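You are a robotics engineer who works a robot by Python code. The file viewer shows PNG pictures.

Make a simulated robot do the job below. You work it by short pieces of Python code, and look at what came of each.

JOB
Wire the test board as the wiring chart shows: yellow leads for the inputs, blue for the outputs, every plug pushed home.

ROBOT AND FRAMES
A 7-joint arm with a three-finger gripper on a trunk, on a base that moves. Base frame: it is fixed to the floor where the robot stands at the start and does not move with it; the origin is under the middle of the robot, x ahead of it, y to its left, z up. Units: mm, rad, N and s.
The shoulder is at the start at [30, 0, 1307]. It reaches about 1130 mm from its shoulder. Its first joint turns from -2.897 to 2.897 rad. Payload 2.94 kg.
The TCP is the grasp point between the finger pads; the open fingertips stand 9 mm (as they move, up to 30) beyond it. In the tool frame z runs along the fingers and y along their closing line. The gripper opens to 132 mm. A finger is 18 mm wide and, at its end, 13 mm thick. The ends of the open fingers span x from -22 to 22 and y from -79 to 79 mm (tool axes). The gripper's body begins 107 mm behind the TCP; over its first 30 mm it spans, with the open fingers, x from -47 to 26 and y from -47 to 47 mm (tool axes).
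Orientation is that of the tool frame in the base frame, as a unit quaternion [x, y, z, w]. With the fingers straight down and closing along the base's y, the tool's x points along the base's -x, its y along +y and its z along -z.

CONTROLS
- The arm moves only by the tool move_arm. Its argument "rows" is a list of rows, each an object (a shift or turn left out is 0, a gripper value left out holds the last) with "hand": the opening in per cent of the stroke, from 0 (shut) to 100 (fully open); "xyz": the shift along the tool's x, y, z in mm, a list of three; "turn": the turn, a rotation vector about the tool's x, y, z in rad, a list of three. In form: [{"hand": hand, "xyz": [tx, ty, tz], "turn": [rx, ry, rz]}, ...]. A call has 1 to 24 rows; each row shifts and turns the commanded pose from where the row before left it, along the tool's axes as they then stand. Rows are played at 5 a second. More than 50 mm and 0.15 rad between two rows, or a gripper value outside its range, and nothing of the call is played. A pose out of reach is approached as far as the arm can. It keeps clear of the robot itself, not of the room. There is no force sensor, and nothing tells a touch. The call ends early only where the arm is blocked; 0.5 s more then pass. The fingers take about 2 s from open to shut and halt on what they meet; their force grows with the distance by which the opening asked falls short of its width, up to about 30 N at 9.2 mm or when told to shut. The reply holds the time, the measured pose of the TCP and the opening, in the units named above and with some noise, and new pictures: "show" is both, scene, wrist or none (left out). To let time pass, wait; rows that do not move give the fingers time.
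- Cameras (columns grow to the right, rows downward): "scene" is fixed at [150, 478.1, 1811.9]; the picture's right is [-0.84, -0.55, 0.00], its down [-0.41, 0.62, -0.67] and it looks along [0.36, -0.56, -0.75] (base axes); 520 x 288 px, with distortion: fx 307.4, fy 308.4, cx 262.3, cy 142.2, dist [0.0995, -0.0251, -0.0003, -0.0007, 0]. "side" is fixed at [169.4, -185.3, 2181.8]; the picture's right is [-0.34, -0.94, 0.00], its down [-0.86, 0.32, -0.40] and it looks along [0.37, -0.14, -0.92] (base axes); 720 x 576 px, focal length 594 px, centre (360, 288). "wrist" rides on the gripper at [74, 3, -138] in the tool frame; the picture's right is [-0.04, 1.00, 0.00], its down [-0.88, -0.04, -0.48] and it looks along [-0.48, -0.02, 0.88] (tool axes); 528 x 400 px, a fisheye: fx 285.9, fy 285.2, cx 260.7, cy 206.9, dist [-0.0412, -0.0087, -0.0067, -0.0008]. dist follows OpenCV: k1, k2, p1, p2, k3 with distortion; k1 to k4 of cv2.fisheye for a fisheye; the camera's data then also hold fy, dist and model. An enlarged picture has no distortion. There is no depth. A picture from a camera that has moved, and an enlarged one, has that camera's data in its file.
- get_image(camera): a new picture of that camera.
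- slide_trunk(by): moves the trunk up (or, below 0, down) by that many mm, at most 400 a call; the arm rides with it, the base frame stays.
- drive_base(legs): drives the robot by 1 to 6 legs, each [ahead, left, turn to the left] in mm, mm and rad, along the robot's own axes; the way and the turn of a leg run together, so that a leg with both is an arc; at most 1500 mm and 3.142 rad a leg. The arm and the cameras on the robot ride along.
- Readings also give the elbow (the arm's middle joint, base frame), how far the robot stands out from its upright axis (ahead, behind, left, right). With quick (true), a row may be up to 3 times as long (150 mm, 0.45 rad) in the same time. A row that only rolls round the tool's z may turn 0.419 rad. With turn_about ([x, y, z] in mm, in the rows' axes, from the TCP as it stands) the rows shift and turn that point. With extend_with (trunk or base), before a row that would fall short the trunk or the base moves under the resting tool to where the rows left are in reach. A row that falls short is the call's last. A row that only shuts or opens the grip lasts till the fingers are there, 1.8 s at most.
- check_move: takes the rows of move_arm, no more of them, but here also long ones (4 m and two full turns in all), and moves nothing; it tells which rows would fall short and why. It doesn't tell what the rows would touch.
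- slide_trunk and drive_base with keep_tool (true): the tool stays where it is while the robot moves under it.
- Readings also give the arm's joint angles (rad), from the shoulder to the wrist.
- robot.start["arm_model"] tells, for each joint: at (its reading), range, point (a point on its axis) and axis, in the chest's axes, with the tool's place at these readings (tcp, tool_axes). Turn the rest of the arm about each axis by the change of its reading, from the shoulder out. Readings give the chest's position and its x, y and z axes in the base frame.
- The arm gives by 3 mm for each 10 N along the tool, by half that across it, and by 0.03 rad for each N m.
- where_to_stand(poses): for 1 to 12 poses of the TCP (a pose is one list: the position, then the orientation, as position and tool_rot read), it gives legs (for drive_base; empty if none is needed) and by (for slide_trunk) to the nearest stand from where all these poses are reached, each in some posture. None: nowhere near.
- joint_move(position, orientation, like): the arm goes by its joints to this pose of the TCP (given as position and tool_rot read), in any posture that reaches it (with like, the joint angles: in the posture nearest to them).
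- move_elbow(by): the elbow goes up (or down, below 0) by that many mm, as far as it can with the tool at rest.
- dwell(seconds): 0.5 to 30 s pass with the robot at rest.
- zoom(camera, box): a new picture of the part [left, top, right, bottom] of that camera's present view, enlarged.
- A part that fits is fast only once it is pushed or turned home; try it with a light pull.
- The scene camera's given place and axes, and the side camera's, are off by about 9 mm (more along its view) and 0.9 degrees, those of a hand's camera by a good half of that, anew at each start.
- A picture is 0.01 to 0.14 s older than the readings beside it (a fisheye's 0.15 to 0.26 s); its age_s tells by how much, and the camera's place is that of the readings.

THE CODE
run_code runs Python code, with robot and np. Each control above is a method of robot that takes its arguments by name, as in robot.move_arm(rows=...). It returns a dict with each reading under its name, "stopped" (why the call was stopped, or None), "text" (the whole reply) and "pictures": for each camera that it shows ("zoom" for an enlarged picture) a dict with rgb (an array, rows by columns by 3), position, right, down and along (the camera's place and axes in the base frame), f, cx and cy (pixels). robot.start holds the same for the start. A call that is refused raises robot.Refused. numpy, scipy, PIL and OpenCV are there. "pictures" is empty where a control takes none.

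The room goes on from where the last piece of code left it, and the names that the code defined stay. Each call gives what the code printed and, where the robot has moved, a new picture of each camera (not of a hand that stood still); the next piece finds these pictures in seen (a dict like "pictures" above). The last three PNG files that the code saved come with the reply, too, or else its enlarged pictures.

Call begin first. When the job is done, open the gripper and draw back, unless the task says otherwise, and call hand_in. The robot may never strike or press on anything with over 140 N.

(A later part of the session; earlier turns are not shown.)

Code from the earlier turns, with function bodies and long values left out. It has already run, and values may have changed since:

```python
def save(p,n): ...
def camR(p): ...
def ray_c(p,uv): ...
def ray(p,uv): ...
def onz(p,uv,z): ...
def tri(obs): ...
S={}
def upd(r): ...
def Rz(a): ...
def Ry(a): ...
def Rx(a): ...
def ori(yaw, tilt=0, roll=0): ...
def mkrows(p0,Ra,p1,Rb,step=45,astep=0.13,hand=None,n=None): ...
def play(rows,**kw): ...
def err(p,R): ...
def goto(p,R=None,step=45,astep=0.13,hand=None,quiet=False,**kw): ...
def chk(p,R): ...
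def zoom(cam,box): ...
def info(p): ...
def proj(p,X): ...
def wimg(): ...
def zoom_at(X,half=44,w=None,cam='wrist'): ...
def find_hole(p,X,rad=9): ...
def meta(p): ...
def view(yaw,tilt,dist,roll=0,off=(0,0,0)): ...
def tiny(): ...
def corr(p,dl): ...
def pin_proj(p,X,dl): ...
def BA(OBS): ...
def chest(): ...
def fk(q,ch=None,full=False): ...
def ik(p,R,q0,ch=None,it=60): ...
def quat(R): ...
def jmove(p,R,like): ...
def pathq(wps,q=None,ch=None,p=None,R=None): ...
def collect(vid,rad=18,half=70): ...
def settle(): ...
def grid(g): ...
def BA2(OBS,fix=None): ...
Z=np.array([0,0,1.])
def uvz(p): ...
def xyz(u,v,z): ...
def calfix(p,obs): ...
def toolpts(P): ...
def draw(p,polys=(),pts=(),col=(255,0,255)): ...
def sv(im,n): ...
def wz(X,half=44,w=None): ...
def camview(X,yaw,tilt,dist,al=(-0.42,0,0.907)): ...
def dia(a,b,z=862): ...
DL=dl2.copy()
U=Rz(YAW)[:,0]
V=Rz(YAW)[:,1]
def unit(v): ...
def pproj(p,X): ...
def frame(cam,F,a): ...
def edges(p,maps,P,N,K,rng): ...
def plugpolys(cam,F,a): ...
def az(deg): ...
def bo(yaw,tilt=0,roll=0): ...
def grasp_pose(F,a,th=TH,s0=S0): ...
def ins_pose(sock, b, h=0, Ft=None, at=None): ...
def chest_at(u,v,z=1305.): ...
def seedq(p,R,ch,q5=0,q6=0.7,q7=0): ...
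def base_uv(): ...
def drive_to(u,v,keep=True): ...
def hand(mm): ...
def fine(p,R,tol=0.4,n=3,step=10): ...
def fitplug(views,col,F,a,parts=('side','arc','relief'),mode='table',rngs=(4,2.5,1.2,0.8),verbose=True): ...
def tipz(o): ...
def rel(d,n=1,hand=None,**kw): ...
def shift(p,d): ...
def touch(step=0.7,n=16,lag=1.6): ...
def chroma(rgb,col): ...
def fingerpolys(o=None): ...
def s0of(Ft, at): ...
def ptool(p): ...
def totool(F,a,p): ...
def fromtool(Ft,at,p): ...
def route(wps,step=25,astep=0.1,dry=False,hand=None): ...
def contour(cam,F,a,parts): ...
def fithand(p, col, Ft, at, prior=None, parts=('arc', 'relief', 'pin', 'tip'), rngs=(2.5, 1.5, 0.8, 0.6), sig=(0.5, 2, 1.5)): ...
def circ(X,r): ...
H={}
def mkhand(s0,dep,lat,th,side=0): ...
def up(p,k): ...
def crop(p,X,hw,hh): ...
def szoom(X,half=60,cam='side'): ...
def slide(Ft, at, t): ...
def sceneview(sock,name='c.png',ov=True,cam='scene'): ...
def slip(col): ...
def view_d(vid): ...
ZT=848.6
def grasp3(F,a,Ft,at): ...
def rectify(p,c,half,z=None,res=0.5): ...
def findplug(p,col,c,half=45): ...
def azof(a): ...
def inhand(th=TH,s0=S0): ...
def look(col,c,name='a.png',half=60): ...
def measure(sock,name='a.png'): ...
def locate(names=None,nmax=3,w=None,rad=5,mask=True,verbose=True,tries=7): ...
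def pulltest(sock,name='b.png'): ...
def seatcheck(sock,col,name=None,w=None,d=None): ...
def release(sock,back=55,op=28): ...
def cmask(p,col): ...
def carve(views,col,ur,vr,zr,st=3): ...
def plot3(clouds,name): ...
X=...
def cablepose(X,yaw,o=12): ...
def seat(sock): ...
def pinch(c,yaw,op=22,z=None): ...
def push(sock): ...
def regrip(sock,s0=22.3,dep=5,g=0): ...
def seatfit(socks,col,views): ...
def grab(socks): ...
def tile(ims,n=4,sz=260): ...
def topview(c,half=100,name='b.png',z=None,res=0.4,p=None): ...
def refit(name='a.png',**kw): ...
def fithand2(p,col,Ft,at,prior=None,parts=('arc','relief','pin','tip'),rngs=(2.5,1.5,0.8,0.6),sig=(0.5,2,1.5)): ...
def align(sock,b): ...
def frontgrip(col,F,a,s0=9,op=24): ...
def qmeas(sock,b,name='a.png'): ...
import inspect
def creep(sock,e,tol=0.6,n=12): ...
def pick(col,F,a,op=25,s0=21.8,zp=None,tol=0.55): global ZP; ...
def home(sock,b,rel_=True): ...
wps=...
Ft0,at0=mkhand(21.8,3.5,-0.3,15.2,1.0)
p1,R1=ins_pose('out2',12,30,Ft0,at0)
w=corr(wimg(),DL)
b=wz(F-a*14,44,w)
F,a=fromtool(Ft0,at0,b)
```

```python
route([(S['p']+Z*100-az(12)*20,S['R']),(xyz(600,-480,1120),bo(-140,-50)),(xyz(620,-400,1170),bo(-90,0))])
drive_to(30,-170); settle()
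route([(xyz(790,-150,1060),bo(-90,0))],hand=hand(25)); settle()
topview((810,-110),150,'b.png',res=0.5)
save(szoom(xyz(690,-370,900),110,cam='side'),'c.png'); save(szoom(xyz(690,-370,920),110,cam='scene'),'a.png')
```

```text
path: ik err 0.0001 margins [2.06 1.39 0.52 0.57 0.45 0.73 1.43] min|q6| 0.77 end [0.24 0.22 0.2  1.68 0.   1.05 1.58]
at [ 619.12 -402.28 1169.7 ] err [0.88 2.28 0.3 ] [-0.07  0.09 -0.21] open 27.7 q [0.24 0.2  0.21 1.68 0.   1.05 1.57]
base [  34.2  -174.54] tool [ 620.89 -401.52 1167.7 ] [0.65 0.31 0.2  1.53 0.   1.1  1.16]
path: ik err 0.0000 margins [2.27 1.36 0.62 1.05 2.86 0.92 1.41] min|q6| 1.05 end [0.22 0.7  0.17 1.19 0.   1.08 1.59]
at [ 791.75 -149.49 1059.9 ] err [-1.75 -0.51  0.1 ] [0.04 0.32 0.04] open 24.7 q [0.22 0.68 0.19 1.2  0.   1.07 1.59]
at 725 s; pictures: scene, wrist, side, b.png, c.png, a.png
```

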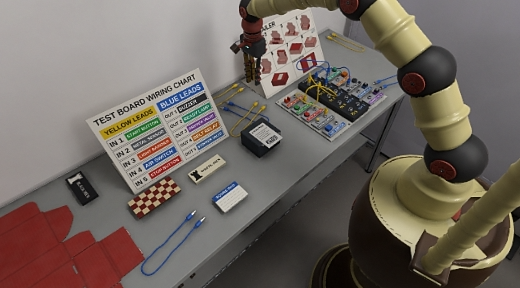

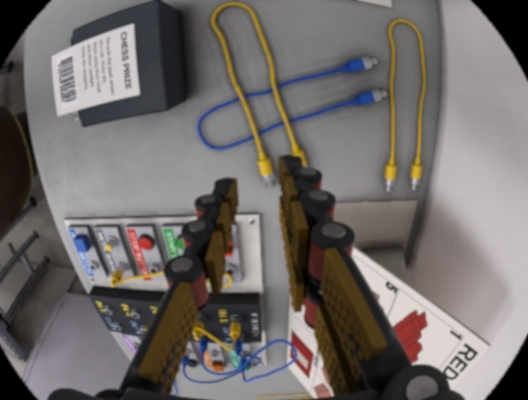

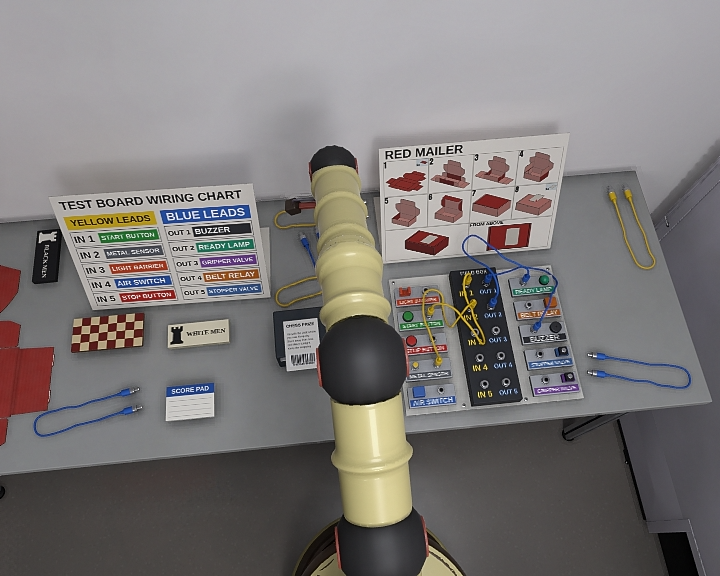

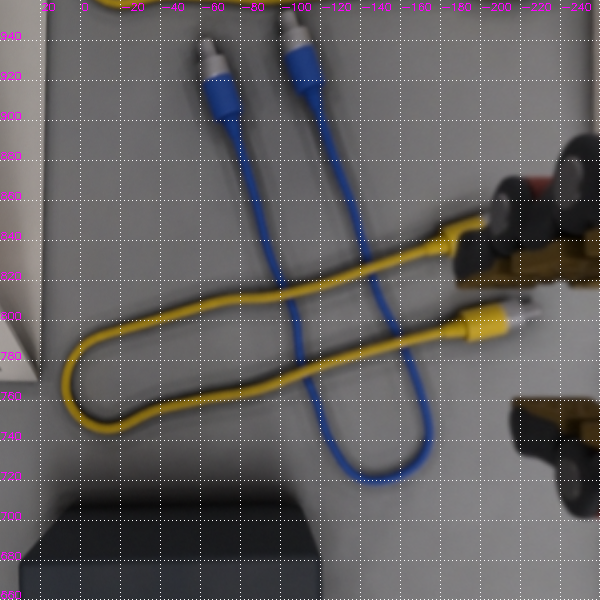

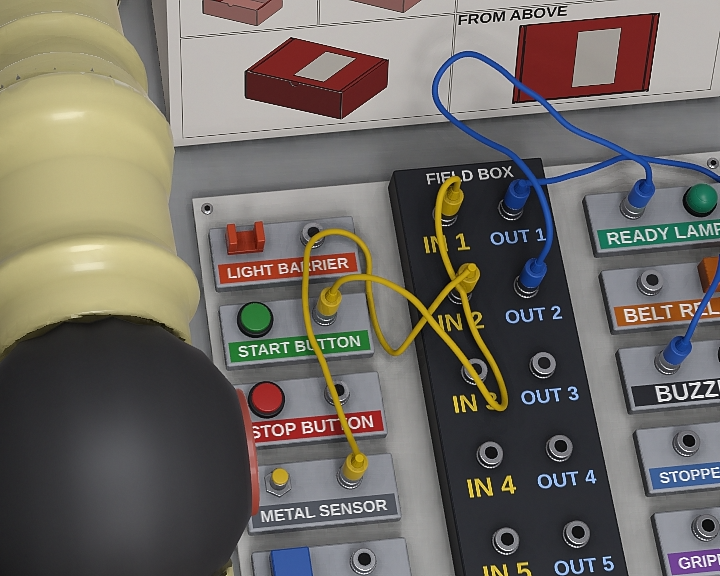

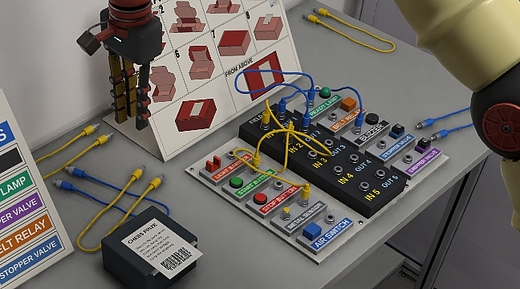

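```python
route([(xyz(720,-230,1060),bo(90,0)) if False else (xyz(700,-250,1070),bo(-90,0))]); settle()
w1=wz(xyz(700,-370,910),110); save(w1,'a.png')
```

```text
path: ik err 0.0000 margins [2.48 1.44 0.66 1.1  2.86 0.97 1.45] min|q6| 0.95 end [0.38 0.45 0.27 1.46 0.   0.95 1.43]
at [ 697.2  -250.43 1071.2 ] err [ 2.8   0.43 -1.2 ] [ 0.32 -0.04  0.04] open 24.7 q [ 0.38  0.43  0.28  1.48 -0.    0.95  1.45]
at 728 s; pictures: scene, wrist, side, a.png
```

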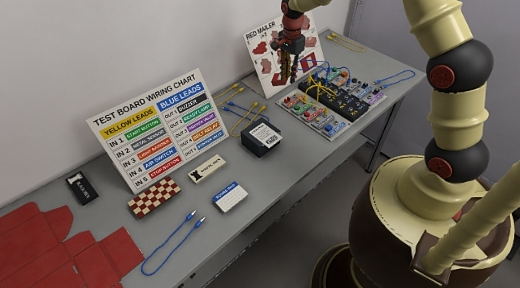

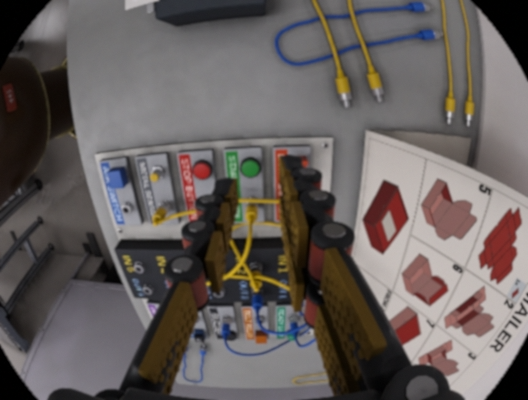

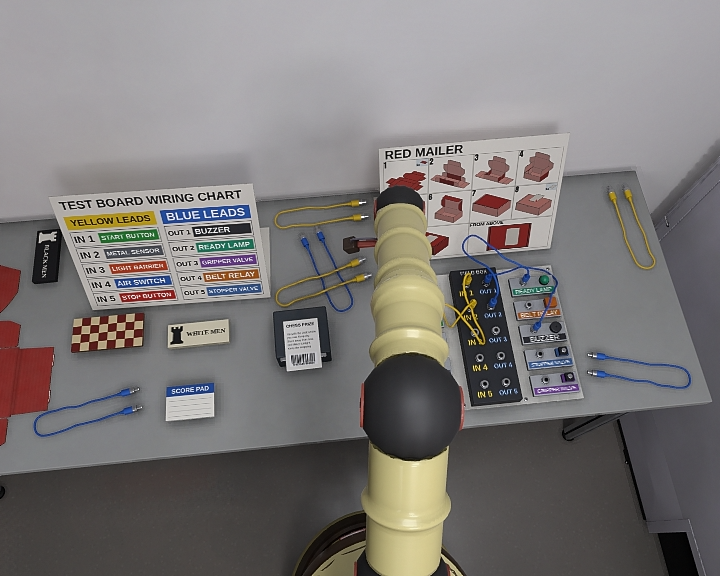

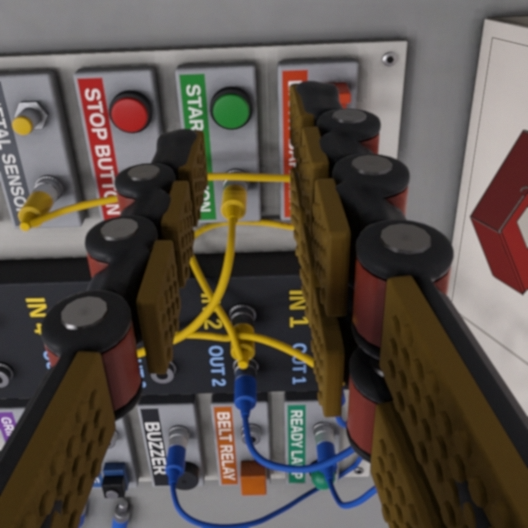

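```python
route([(xyz(680,-470,1110),bo(-90,0))]); settle(); w1=wz(xyz(670,-380,910),110); save(w1,'a.png')
route([(xyz(760,-400,1110),bo(-30,0))]); settle(); w2=wz(xyz(670,-380,910),120); save(w2,'b.png')
route([(xyz(800,-150,1110),bo(-90,0))]); settle()
s1=szoom(xyz(670,-380,900),90,cam='side'); s2=szoom(xyz(670,-380,920),70,cam='scene')
c=carve([w1,w2,s1],'y',(540,800),(-500,-280),(860,1020),2); print(len(c)); plot3([c],'c.png')
m=(c[:,0]>690)&(c[:,1]>-380); 
for u0 in range(690,760,10):
    k=m&(c[:,0]>=u0)&(c[:,0]<u0+10)
    if k.any(): print(u0,c[k].min(0),c[k].max(0))
```

```text
path: ik err 0.0000 margins [2.16 1.51 0.65 1.11 2.86 0.91 1.61] min|q6| 0.96 end [0.71 0.55 0.2  1.3  0.   1.1  1.11]
at [ 678.52 -469.99 1110.  ] err [ 1.48 -0.01  0.  ] [-0.16  0.02  0.04] open 24.7 q [0.7  0.53 0.21 1.3  0.   1.1  1.11]
path: ik err 0.0000 margins [2.17 1.38 0.61 1.09 2.86 0.83 1.96] min|q6| 1.11 end [0.57 0.67 0.16 1.13 0.   1.18 0.2 ]
at [ 759.35 -399.23 1110.6 ] err [ 0.65 -0.77 -0.6 ] [ 0.02 -0.26 -0.03] open 24.7 q [ 0.57  0.66  0.16  1.13 -0.    1.19  0.2 ]
path: ik err 0.0000 margins [2.32 1.38 0.62 1.08 2.86 0.82 1.41] min|q6| 1.16 end [0.22 0.68 0.16 1.11 0.   1.19 1.59]
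at [ 799.25 -150.17 1110.9 ] err [ 0.75  0.17 -0.9 ] [ 0.02  0.16 -0.53] open 24.7 q [0.22 0.65 0.18 1.12 0.   1.18 1.58]
22326
690 [ 692. -352.  876.] [ 700. -332.  998.]
700 [ 702. -338.  872.] [ 710. -332.  910.]
710 [ 712. -342.  872.] [ 720. -336.  920.]
720 [ 722. -346.  864.] [ 730. -338.  926.]
730 [ 732. -380.  860.] [ 740. -340.  906.]
740 [ 740. -380.  860.] [ 748. -346.  886.]
at 737 s; pictures: scene, wrist, side, a.png, b.png, c.png
```

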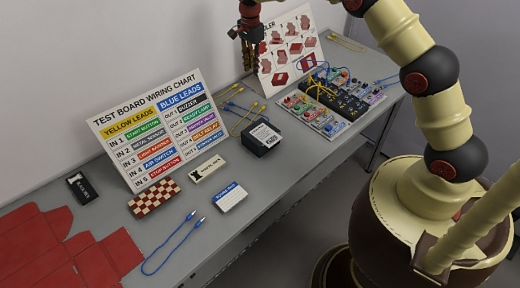

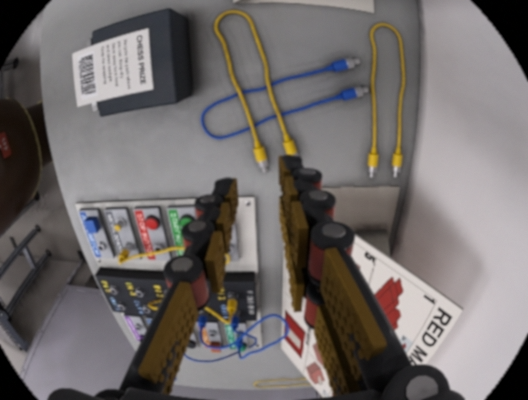

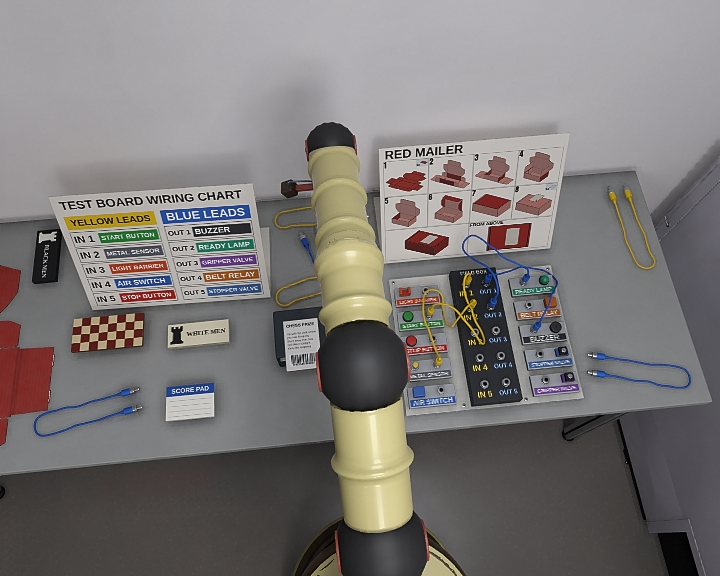

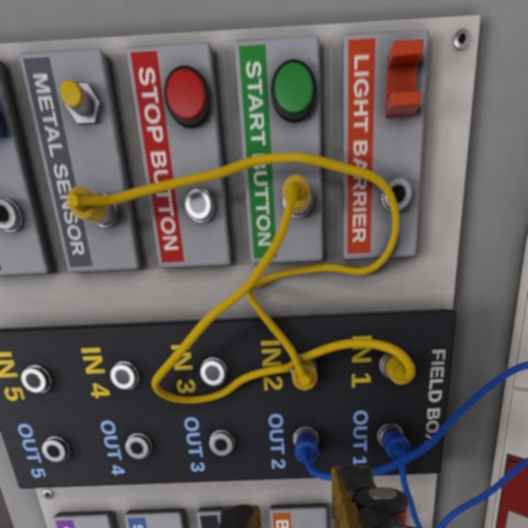

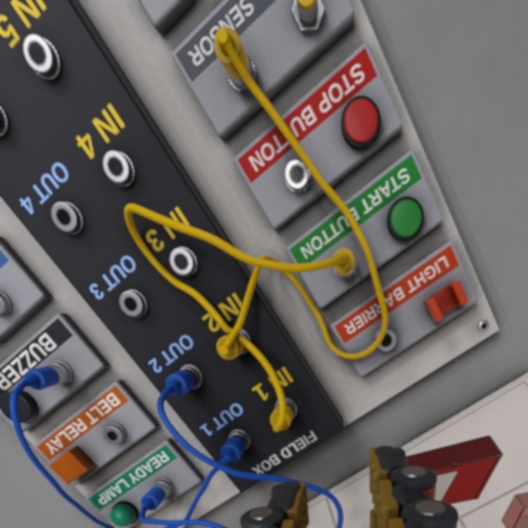

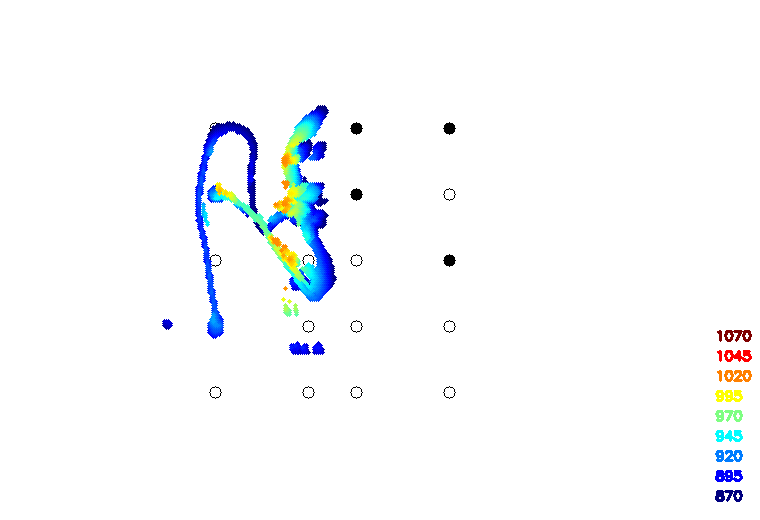

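```python
c=carve([w1,w2,s1,s2],'y',(540,800),(-500,-280),(860,1020),1.5); print(len(c)); plot3([c],'c.png')
m=(c[:,1]>-372)&(c[:,2]<935)
for u0 in range(580,760,10):
    k=m&(c[:,0]>=u0)&(c[:,0]<u0+10)&((c[:,1]>-342)|(u0>=700)|(u0<660))
    if k.any(): print(u0,c[k].mean(0),c[k].min(0),c[k].max(0))
save(s2,'a.png')
```

```text
29437
580 [ 584.95 -346.37  902.16] [ 580.5 -348.5  897.5] [ 589.5 -344.   906.5]
590 [ 594.89 -344.15  900.9 ] [ 591. -347.  896.] [ 598.5 -342.5  905. ]
600 [ 604.64 -342.66  899.88] [ 600.  -344.   894.5] [ 609. -341.  905.]
610 [ 614.94 -340.81  899.41] [ 610.5 -342.5  894.5] [ 619.5 -339.5  903.5]
620 [ 625.66 -339.32  898.47] [ 621. -341.  893.] [ 630. -338.  911.]
630 [ 635.24 -337.96  897.26] [ 631.5 -339.5  893. ] [ 639.  -336.5  902. ]
640 [ 645.08 -335.66  896.16] [ 640.5 -338.   891.5] [ 649.5 -333.5  900.5]
650 [ 655.61 -332.81  894.65] [ 651. -335.  890.] [ 660.  -330.5  899. ]
660 [ 665.89 -332.14  900.05] [ 660.  -336.5  888.5] [ 669.  -330.5  933.5]
670 [ 674.57 -332.17  902.62] [ 670.5 -336.5  888.5] [ 679.5 -329.   933.5]
680 [ 684.9  -332.48  894.82] [ 681. -341.  887.] [ 690.  -330.5  900.5]
690 [ 694.94 -333.11  894.05] [ 690.  -336.5  887. ] [ 699.  -330.5  899. ]
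700 [ 704.63 -335.12  891.89] [ 700.5 -338.   887. ] [ 709.5 -332.   897.5]
710 [ 715.69 -337.36  890.55] [ 711.  -339.5  884. ] [ 720.  -335.   909.5]
720 [ 725.61 -340.74  891.59] [ 721.5 -344.   879.5] [ 729.  -336.5  908. ]
730 [ 735.1  -346.44  884.66] [ 730.5 -356.   870.5] [ 739.5 -339.5  899. ]
740 [ 743.57 -360.51  873.86] [ 741. -371.  860.] [ 748.5 -348.5  884. ]
at 737 s; pictures: c.png, a.png
```

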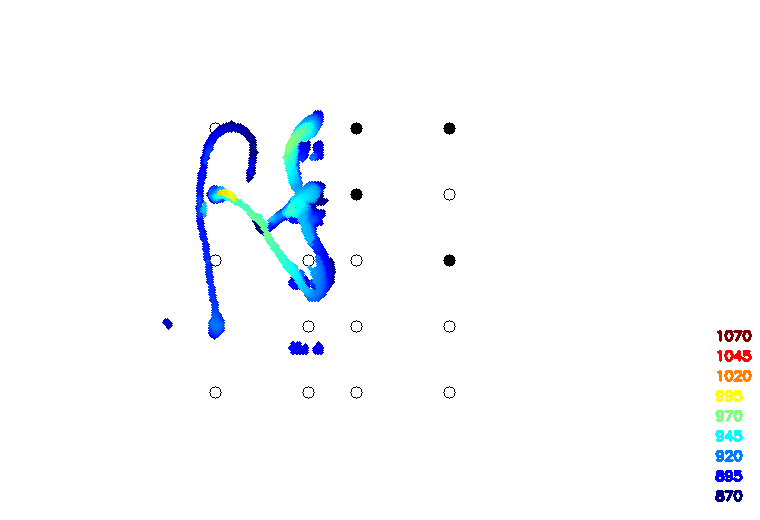

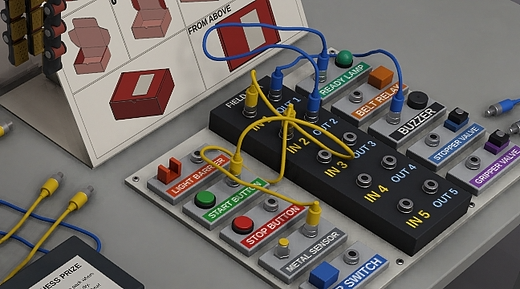

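```python
R=bo(-12,0); c0=np.array([716,-337.3])
route([(xyz(740,-300,1090),R),(xyz(c0[0],c0[1],1000),R),(xyz(c0[0],c0[1],940),R)],hand=hand(16)); settle()
save(wz(xyz(716,-337,890),70),'a.png'); save(szoom(xyz(716,-337,900),40,cam='scene'),'b.png'); print(uvz(S['p']),S['o'])
```

```text
path: ik err 0.0000 margins [2.36 1.41 0.64 1.1  2.86 0.84 1.52] min|q6| 0.80 end [ 0.51  0.64  0.36  1.34  0.    0.8  -0.05]
at [ 717.38 -339.29  939.7 ] err [-1.38  1.99  0.3 ] [-0.19 -0.31  0.17] open 15.7 q [ 0.5   0.64  0.38  1.33  0.    0.8  -0.05]
[ 717.26 -339.22  939.6 ] 15.7
at 742 s; pictures: scene, wrist, side, a.png, b.png
```

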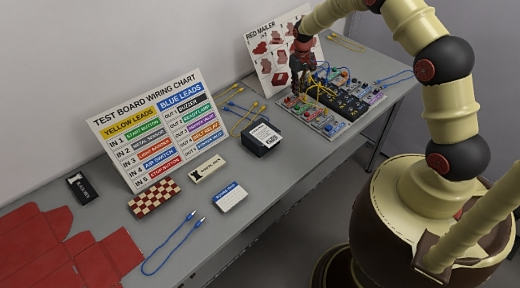

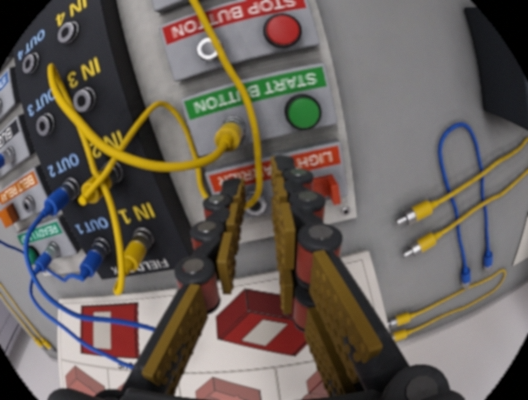

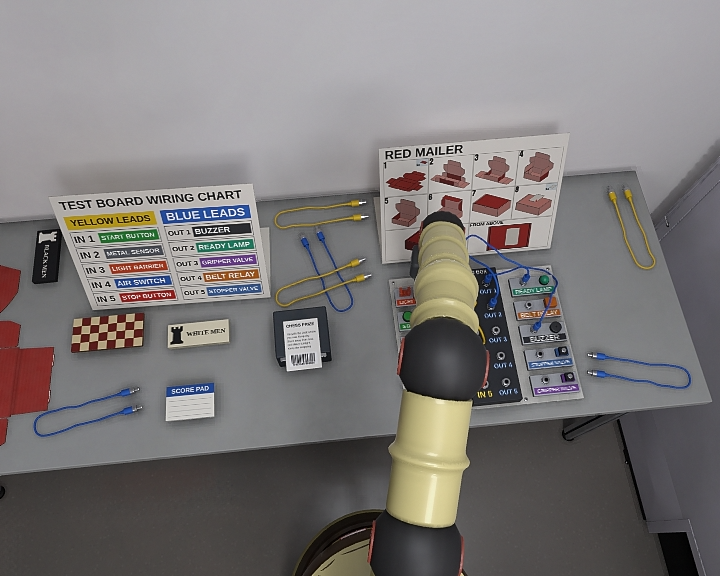

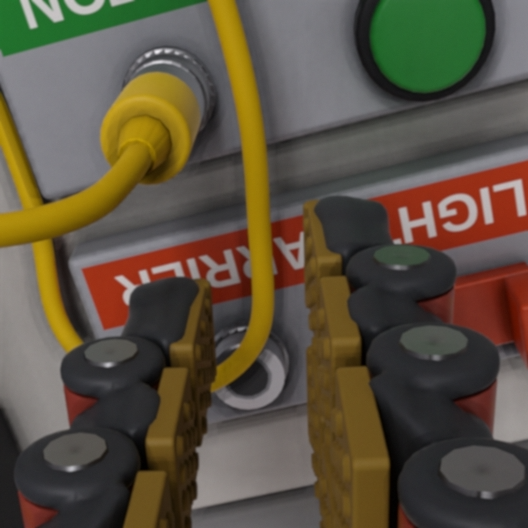

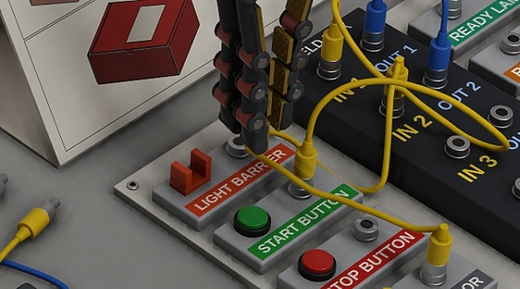

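```python
rel(-Z*27+V*1,3); settle(); upd(robot.move_arm(rows=[{'hand':hand(2.5)}])); settle(); print(S['o'],uvz(S['p']))
rel(Z*12,2); goto(xyz(709,-312,928),bo(5,0),step=8,quiet=True); settle()
save(szoom(xyz(690,-360,900),50,cam='scene'),'b.png'); save(wz(xyz(700,-350,890),110),'a.png'); print(uvz(S['p']),S['o'])
```

```text
3.2 [ 715.83 -336.79  913.  ]
[ 706.6  -313.34  928.8 ] 3.2
at 749 s; pictures: scene, wrist, side, b.png, a.png
```

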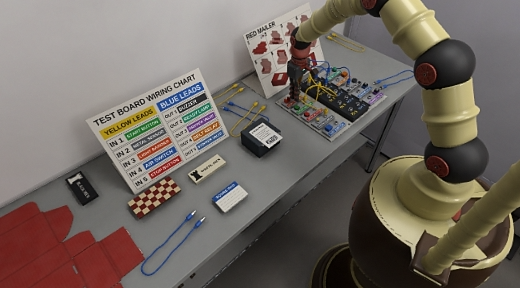

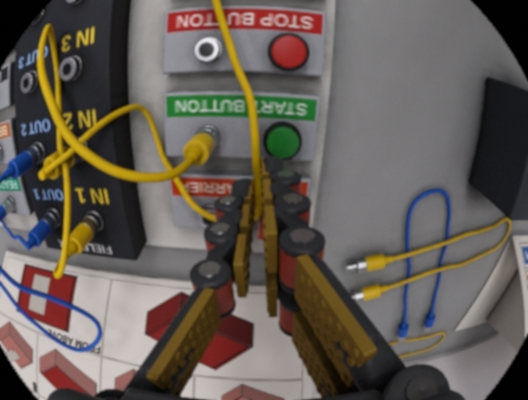

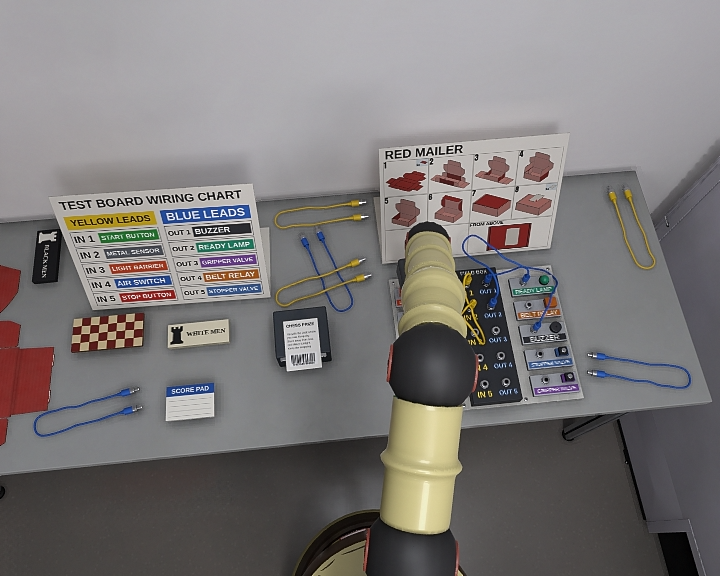

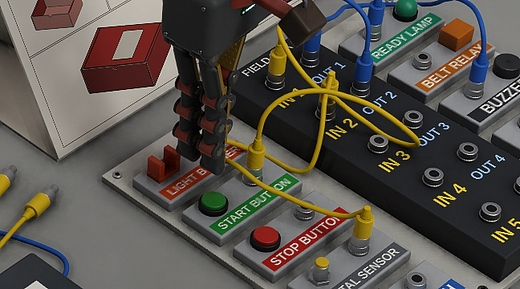

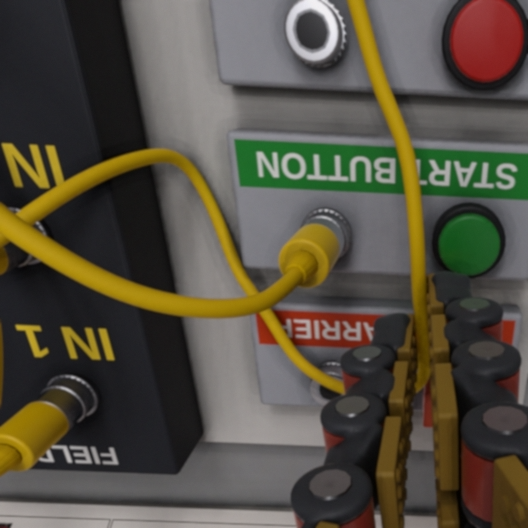

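```python
goto(xyz(688,-288,930),bo(28,0),step=8,quiet=True); settle()
save(szoom(xyz(690,-350,900),50,cam='scene'),'b.png'); save(wz(xyz(700,-340,890),110),'a.png'); print(uvz(S['p']),S['o'])
```

```text
[ 690.55 -286.14  928.5 ] 3.2
at 751 s; pictures: scene, wrist, side, b.png, a.png
```

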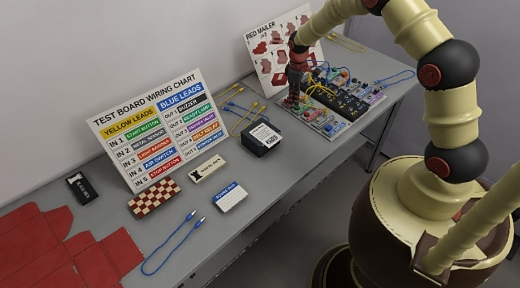

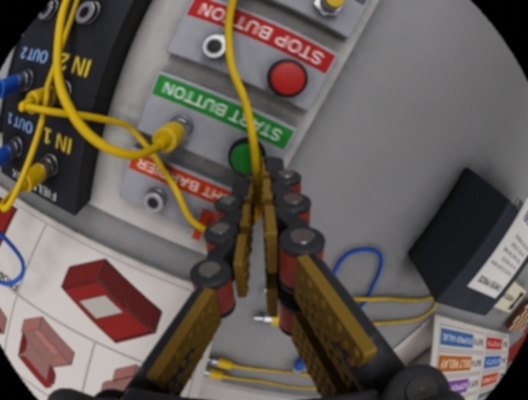

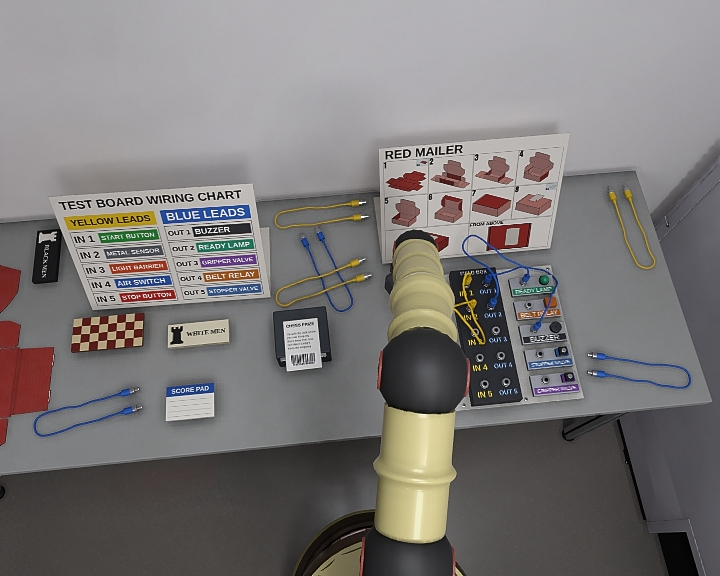

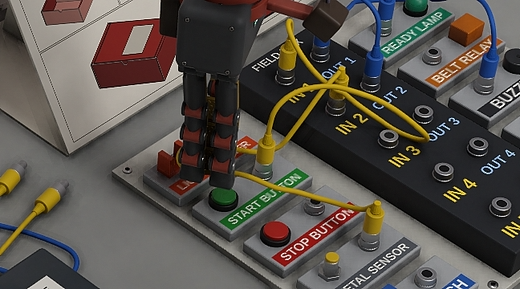

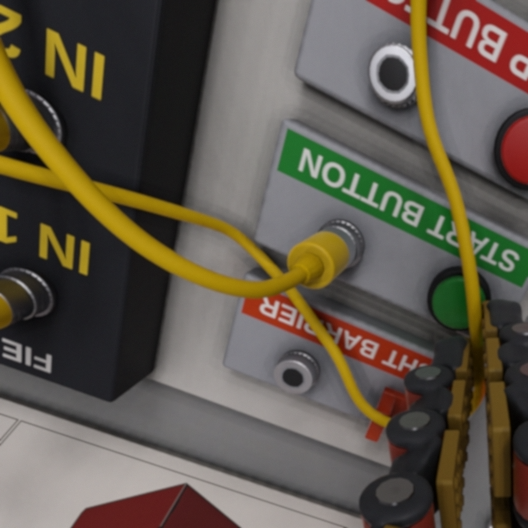

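```python
goto(xyz(683,-274,918),bo(30,0),step=6,quiet=True); settle(); print(uvz(S['p']))
upd(robot.move_arm(rows=[{'hand':hand(14)}])); settle(); rel(Z*70,5); goto(xyz(760,-300,1030),bo(0,0),quiet=True); settle()
save(szoom(xyz(690,-350,900),50,cam='scene'),'b.png'); save(wz(xyz(690,-345,890),120),'a.png'); print(uvz(S['p']),S['o'])
```

```text
[ 682.48 -273.02  918.5 ]
[ 760.87 -300.76 1029.2 ] 14.6
at 757 s; pictures: scene, wrist, side, b.png, a.png
```

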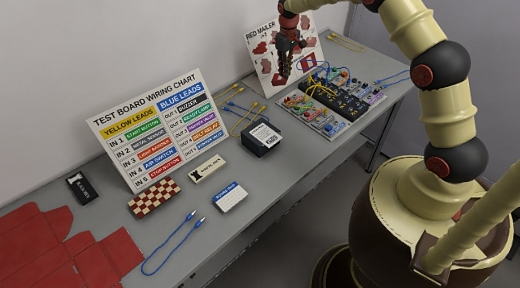

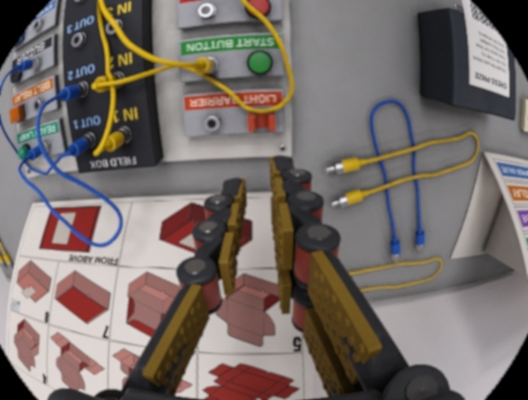

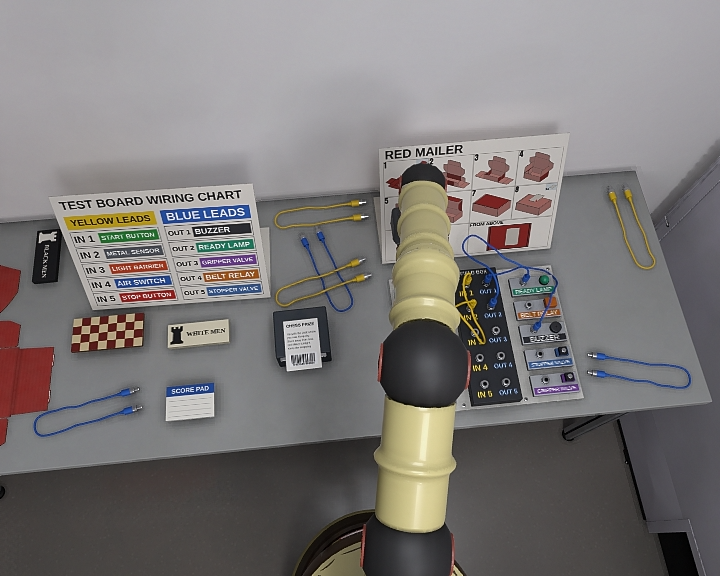

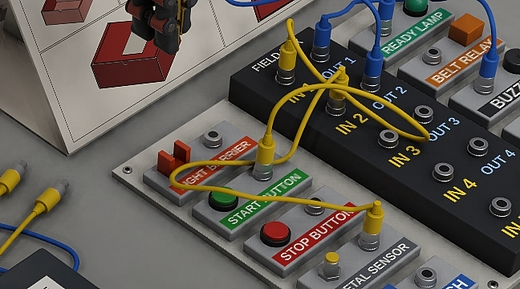

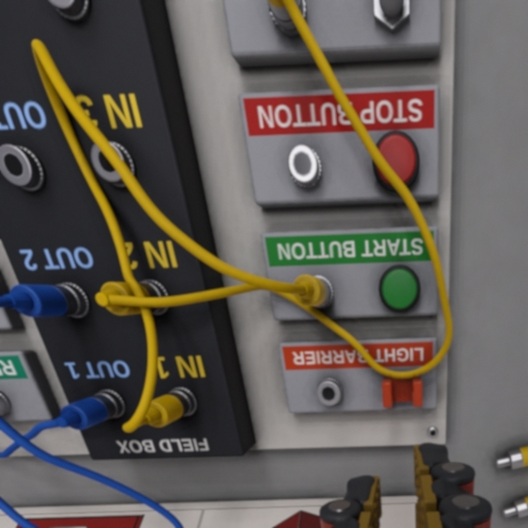

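```python
route([(xyz(780,-220,1060),bo(-40,0)),(xyz(835,-175,985),bo(-77,5))],hand=hand(25)); settle()
F,a=look('y',(843,-188)); print(uvz(F),azof(a))
pick('y',F,a)
```

```text
path: ik err 0.0000 margins [2.44 1.22 0.69 0.98 2.76 0.94 1.59] min|q6| 1.02 end [ 0.23  0.84  0.24  1.01 -0.1   1.04  1.41]
at [ 834.6  -174.96  986.1 ] err [ 0.4  -0.04 -1.1 ] [-0.06 -0.03 -0.13] open 24.3 q [ 0.23  0.82  0.24  1.02 -0.09  1.04  1.41]
fit [ 846.68 -206.37  856.  ] az -71.6 el 0.0 n 44 med res 0.06
[ 846.68 -206.37  856.  ] -71.64799614969309
path: ik err 0.0001 margins [2.66 1.19 0.73 0.99 2.53 1.05 1.48] min|q6| 0.88 end [ 0.18  0.87  0.31  1.03 -0.33  0.88  1.52]
at [ 836.98 -176.63  911.7 ] err [-1.41 -1.02  1.91] [ 0.03  0.28 -0.53] open 24.3 q [ 0.17  0.86  0.32  1.04 -0.33  0.87  1.53]
before closing [20.66  1.9  -0.53] z 884.2
before closing [22.07  1.9  -0.57] z 884.2
hand: s0,depth,lat [21.76  3.49 -0.26] theta 15.7 side -2.4 score 0.78 open 14.4
at 773 s; pictures: scene, wrist, side, a.png, b.png
```

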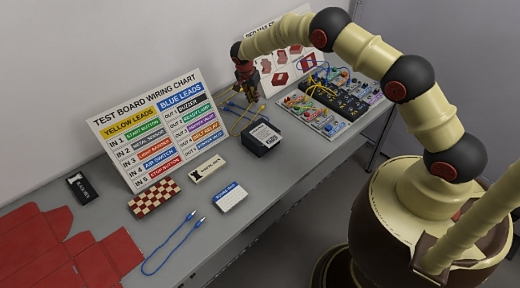

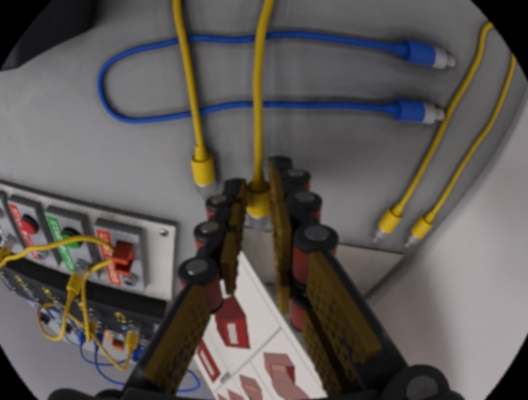

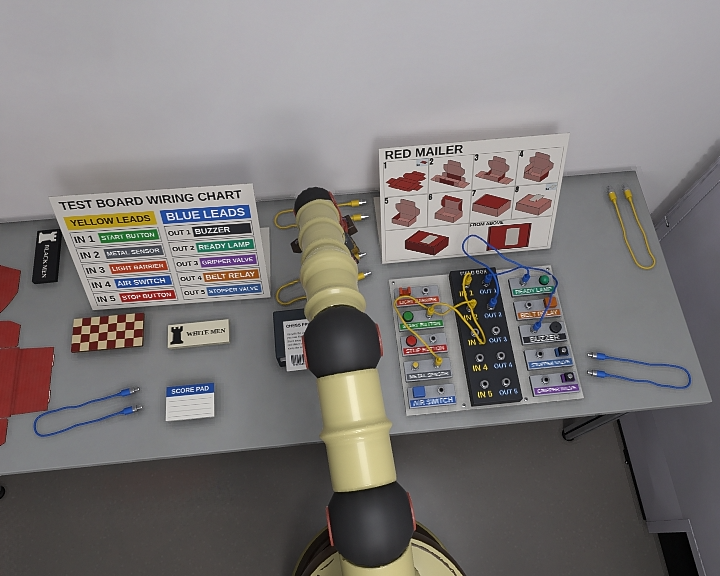

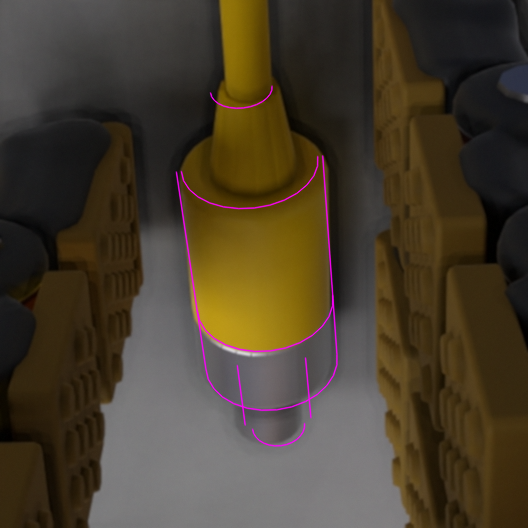

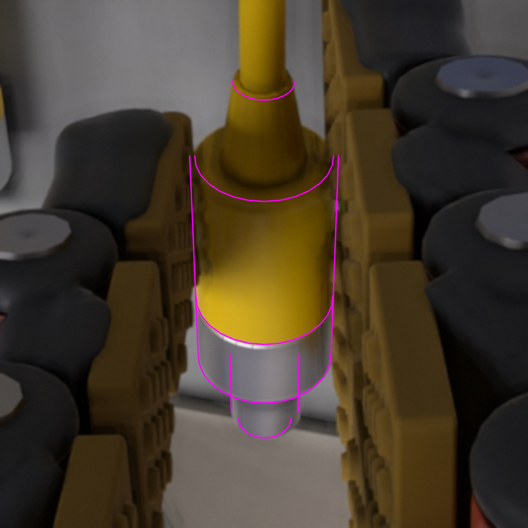

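```python
route([(xyz(825,-150,1020),bo(-72,10)),(xyz(805,-130,1180),bo(-72,0)),(xyz(790,-160,1350),bo(-72,0))],step=20); settle(); refit('b.png')
save(szoom(xyz(780,-150,1050),110,cam='scene'),'a.png')
```

```text
path: ik err 0.0001 margins [2.62 1.23 0.41 0.71 2.58 0.29 1.51] min|q6| 0.93 end [ 0.24  0.72 -0.05  0.74  0.    1.72  1.26]
at [ 789.69 -160.53 1351.7 ] err [ 0.31  0.53 -1.7 ] [ 0.01 -0.16 -0.07] open 14.4 q [ 0.24  0.71 -0.03  0.74 -0.    1.72  1.26]
hand: s0,depth,lat [21.72  3.5  -0.47] theta 15.6 side -2.4 score 0.71 open 14.4
at 783 s; pictures: scene, wrist, side, b.png, a.png
```

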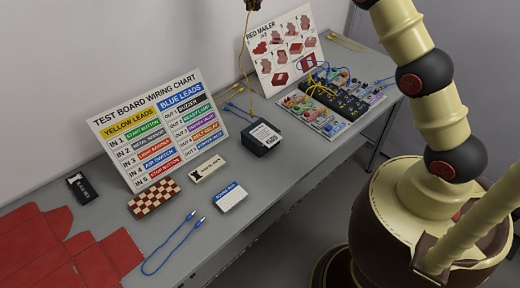

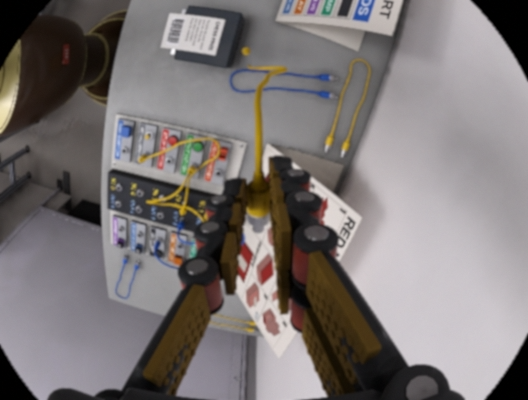

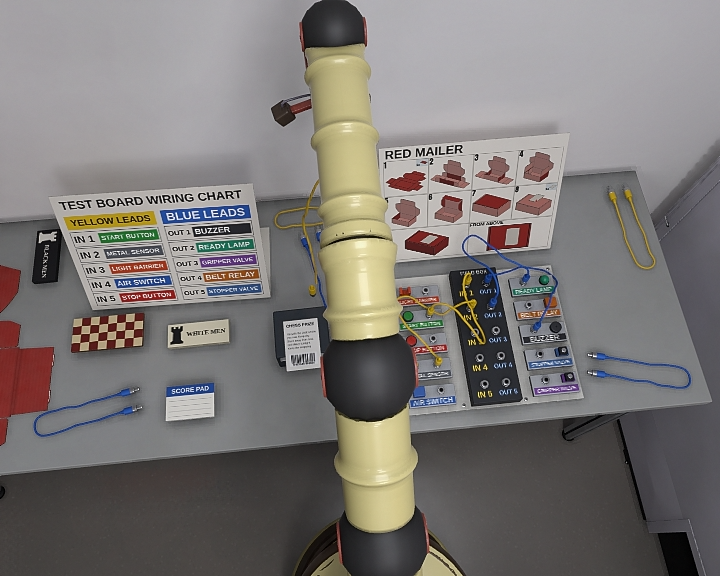

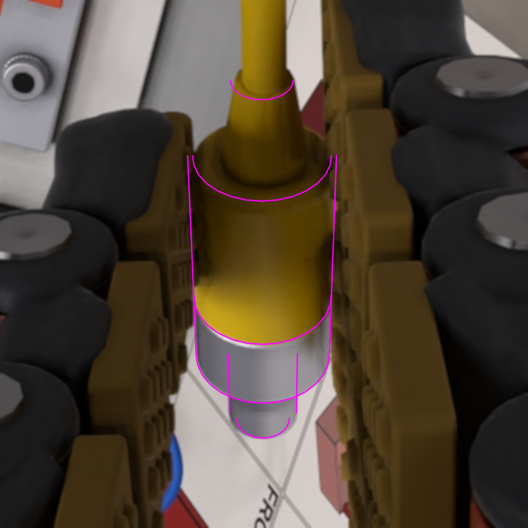

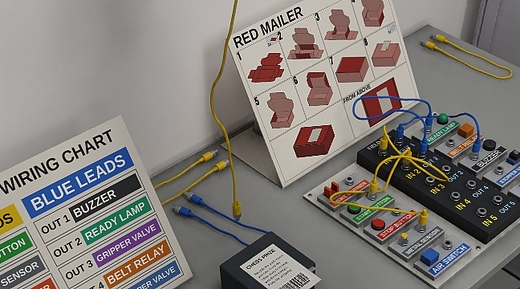

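```python
p1,R1=ins_pose('light',-45,45,H['Ft'],H['at'])
wps=[(xyz(690,-130,1370),bo(-50,0)),(xyz(690,-130,1370),bo(20,0)),(xyz(690,-140,1370),bo(80,-10)),(xyz(690,-160,1350),bo(115,-45)),(xyz(690,-190,1320),R1)]
Q=route(wps+[(p1+Z*100,R1),(p1-Z*45,R1)],dry=True)
def freeplug(col,z=None):
    a_=szoom(xyz(700,-190,1080),150,cam='scene'); b_=szoom(xyz(700,-190,1080),200,cam='side'); save(a_,'a.png'); save(b_,'b.png'); return a_,b_
```

```text
path: ik err 0.0001 margins [2.63 1.43 0.45 0.73 0.62 0.33 1.54] min|q6| 1.01 end [ 0.2   0.58  0.86  1.48 -2.24  1.16 -0.22]
at 783 s; pictures: none, as the robot has not moved
```

```python
route(wps,astep=0.08); upd(robot.dwell(seconds=1.5)); refit('c.png'); va,vb=freeplug('y')
```

```text
path: ik err 0.0001 margins [2.63 1.43 0.45 0.74 1.25 0.33 1.54] min|q6| 1.07 end [-0.1  -0.04  0.44  1.82 -1.61  1.07 -1.  ]
at [ 689.48 -190.08 1317.6 ] err [0.52 0.08 2.4 ] [-0.14  0.16 -0.03] open 14.4 q [-0.1  -0.04  0.47  1.81 -1.61  1.07 -0.99]
hand: s0,depth,lat [21.53  3.5  -0.46] theta 14.8 side -3.4 score 1.08 open 14.4
at 802 s; pictures: scene, wrist, side, c.png, a.png, b.png
```

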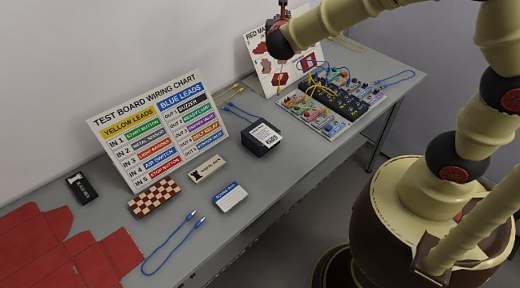

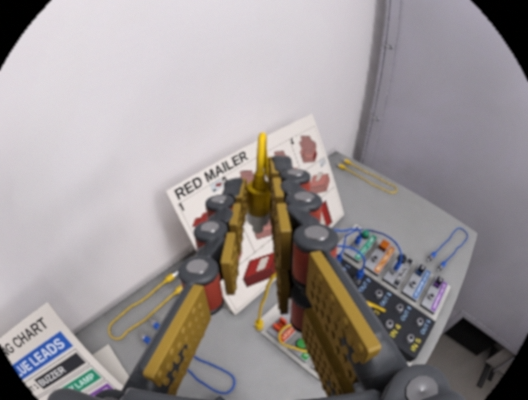

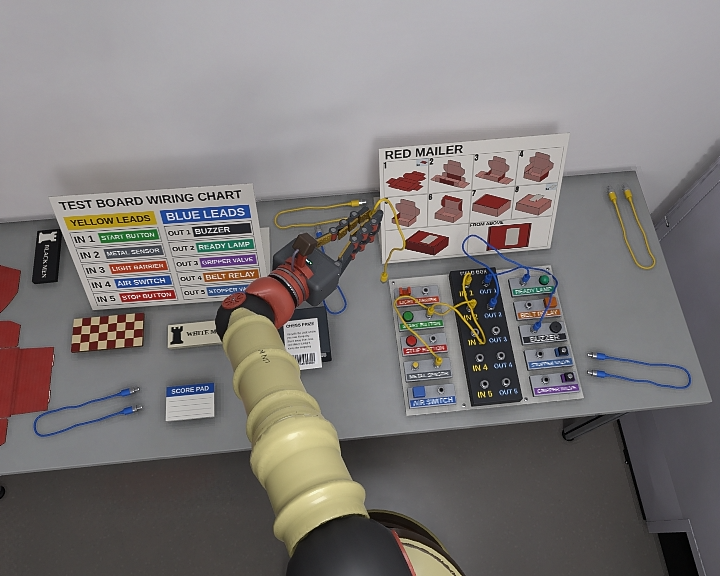

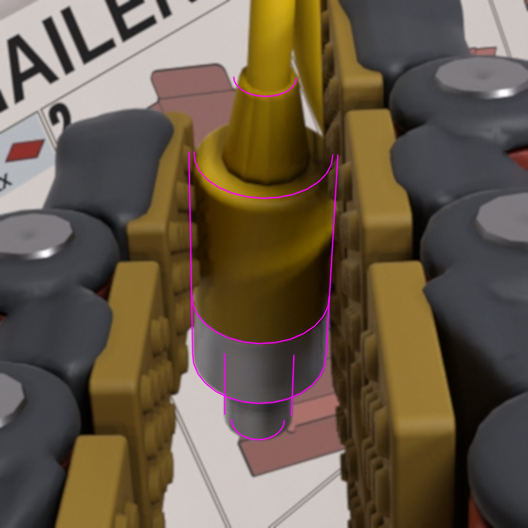

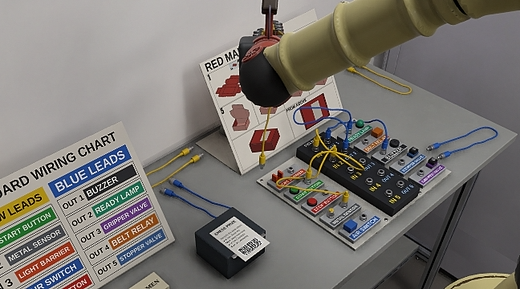

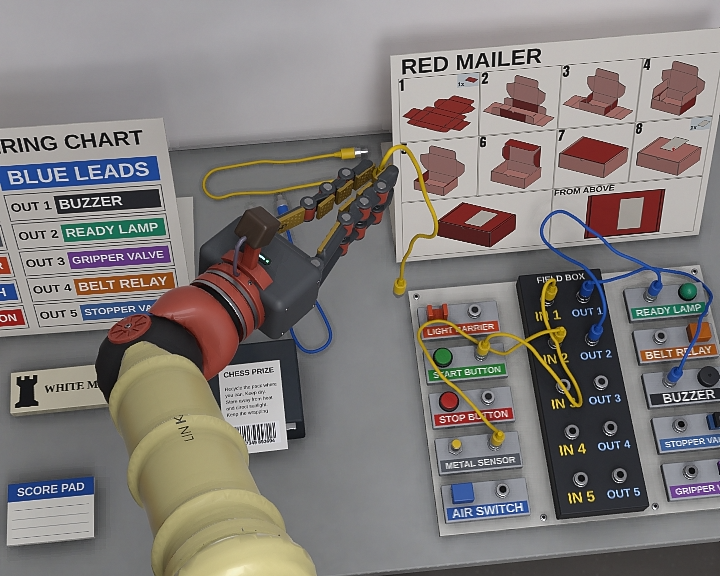

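```python
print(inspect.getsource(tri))
X=tri([va,vb],[(263,160),(401,287)]); print(X)
```

```text
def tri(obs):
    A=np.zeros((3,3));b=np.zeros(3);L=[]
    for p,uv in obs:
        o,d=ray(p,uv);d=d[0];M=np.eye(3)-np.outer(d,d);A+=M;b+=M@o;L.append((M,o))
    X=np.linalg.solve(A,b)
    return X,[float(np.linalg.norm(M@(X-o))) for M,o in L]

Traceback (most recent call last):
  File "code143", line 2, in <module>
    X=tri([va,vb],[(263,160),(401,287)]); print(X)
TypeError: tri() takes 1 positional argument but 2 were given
at 802 s; pictures: none, as the robot has not moved
```

```python
X,r_=tri([(va,(263,160)),(vb,(401,287))]); print(uvz(X),r_); off=X-S['p']; print(uvz(off))
land=xyz(655,-200,ZT+20)-off; print(uvz(land))
R1=ins_pose('light',-45,45,H['Ft'],H['at'])[1]
route([(land+Z*50,R1)],step=15); upd(robot.dwell(seconds=1.5))
route([(land,R1),(land+U*50-Z*40,R1),(land+U*110-Z*90-V*30,R1)],step=12); settle()
va,vb=freeplug('y')
```

```text
[ 748.99 -247.48  959.28] [0.3870789837928092, 0.3870789837926652]
[  59.25  -57.57 -358.22]
[ 595.75 -142.43 1226.82]
path: ik err 0.0000 margins [2.57 1.32 0.95 0.58 1.26 0.79 2.06] min|q6| 1.12 end [-0.29 -0.14  0.54  1.98 -1.56  1.22 -0.85]
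at [ 596.61 -142.17 1278.5 ] err [-0.86 -0.26 -1.68] [ 0.09 -0.23 -0.2 ] open 14.4 q [-0.29 -0.15  0.54  1.98 -1.56  1.22 -0.86]
path: ik err 0.0000 margins [2.58 1.38 0.99 0.59 1.08 0.79 2.28] min|q6| 1.14 end [-0.12  0.21  0.67  1.72 -1.78  1.14 -0.61]
at [ 707.69 -170.31 1135.1 ] err [-1.94 -2.11  1.72] [-0.14  0.07  0.28] open 14.4 q [-0.13  0.2   0.66  1.72 -1.77  1.15 -0.62]
at 811 s; pictures: scene, wrist, side, a.png, b.png
```

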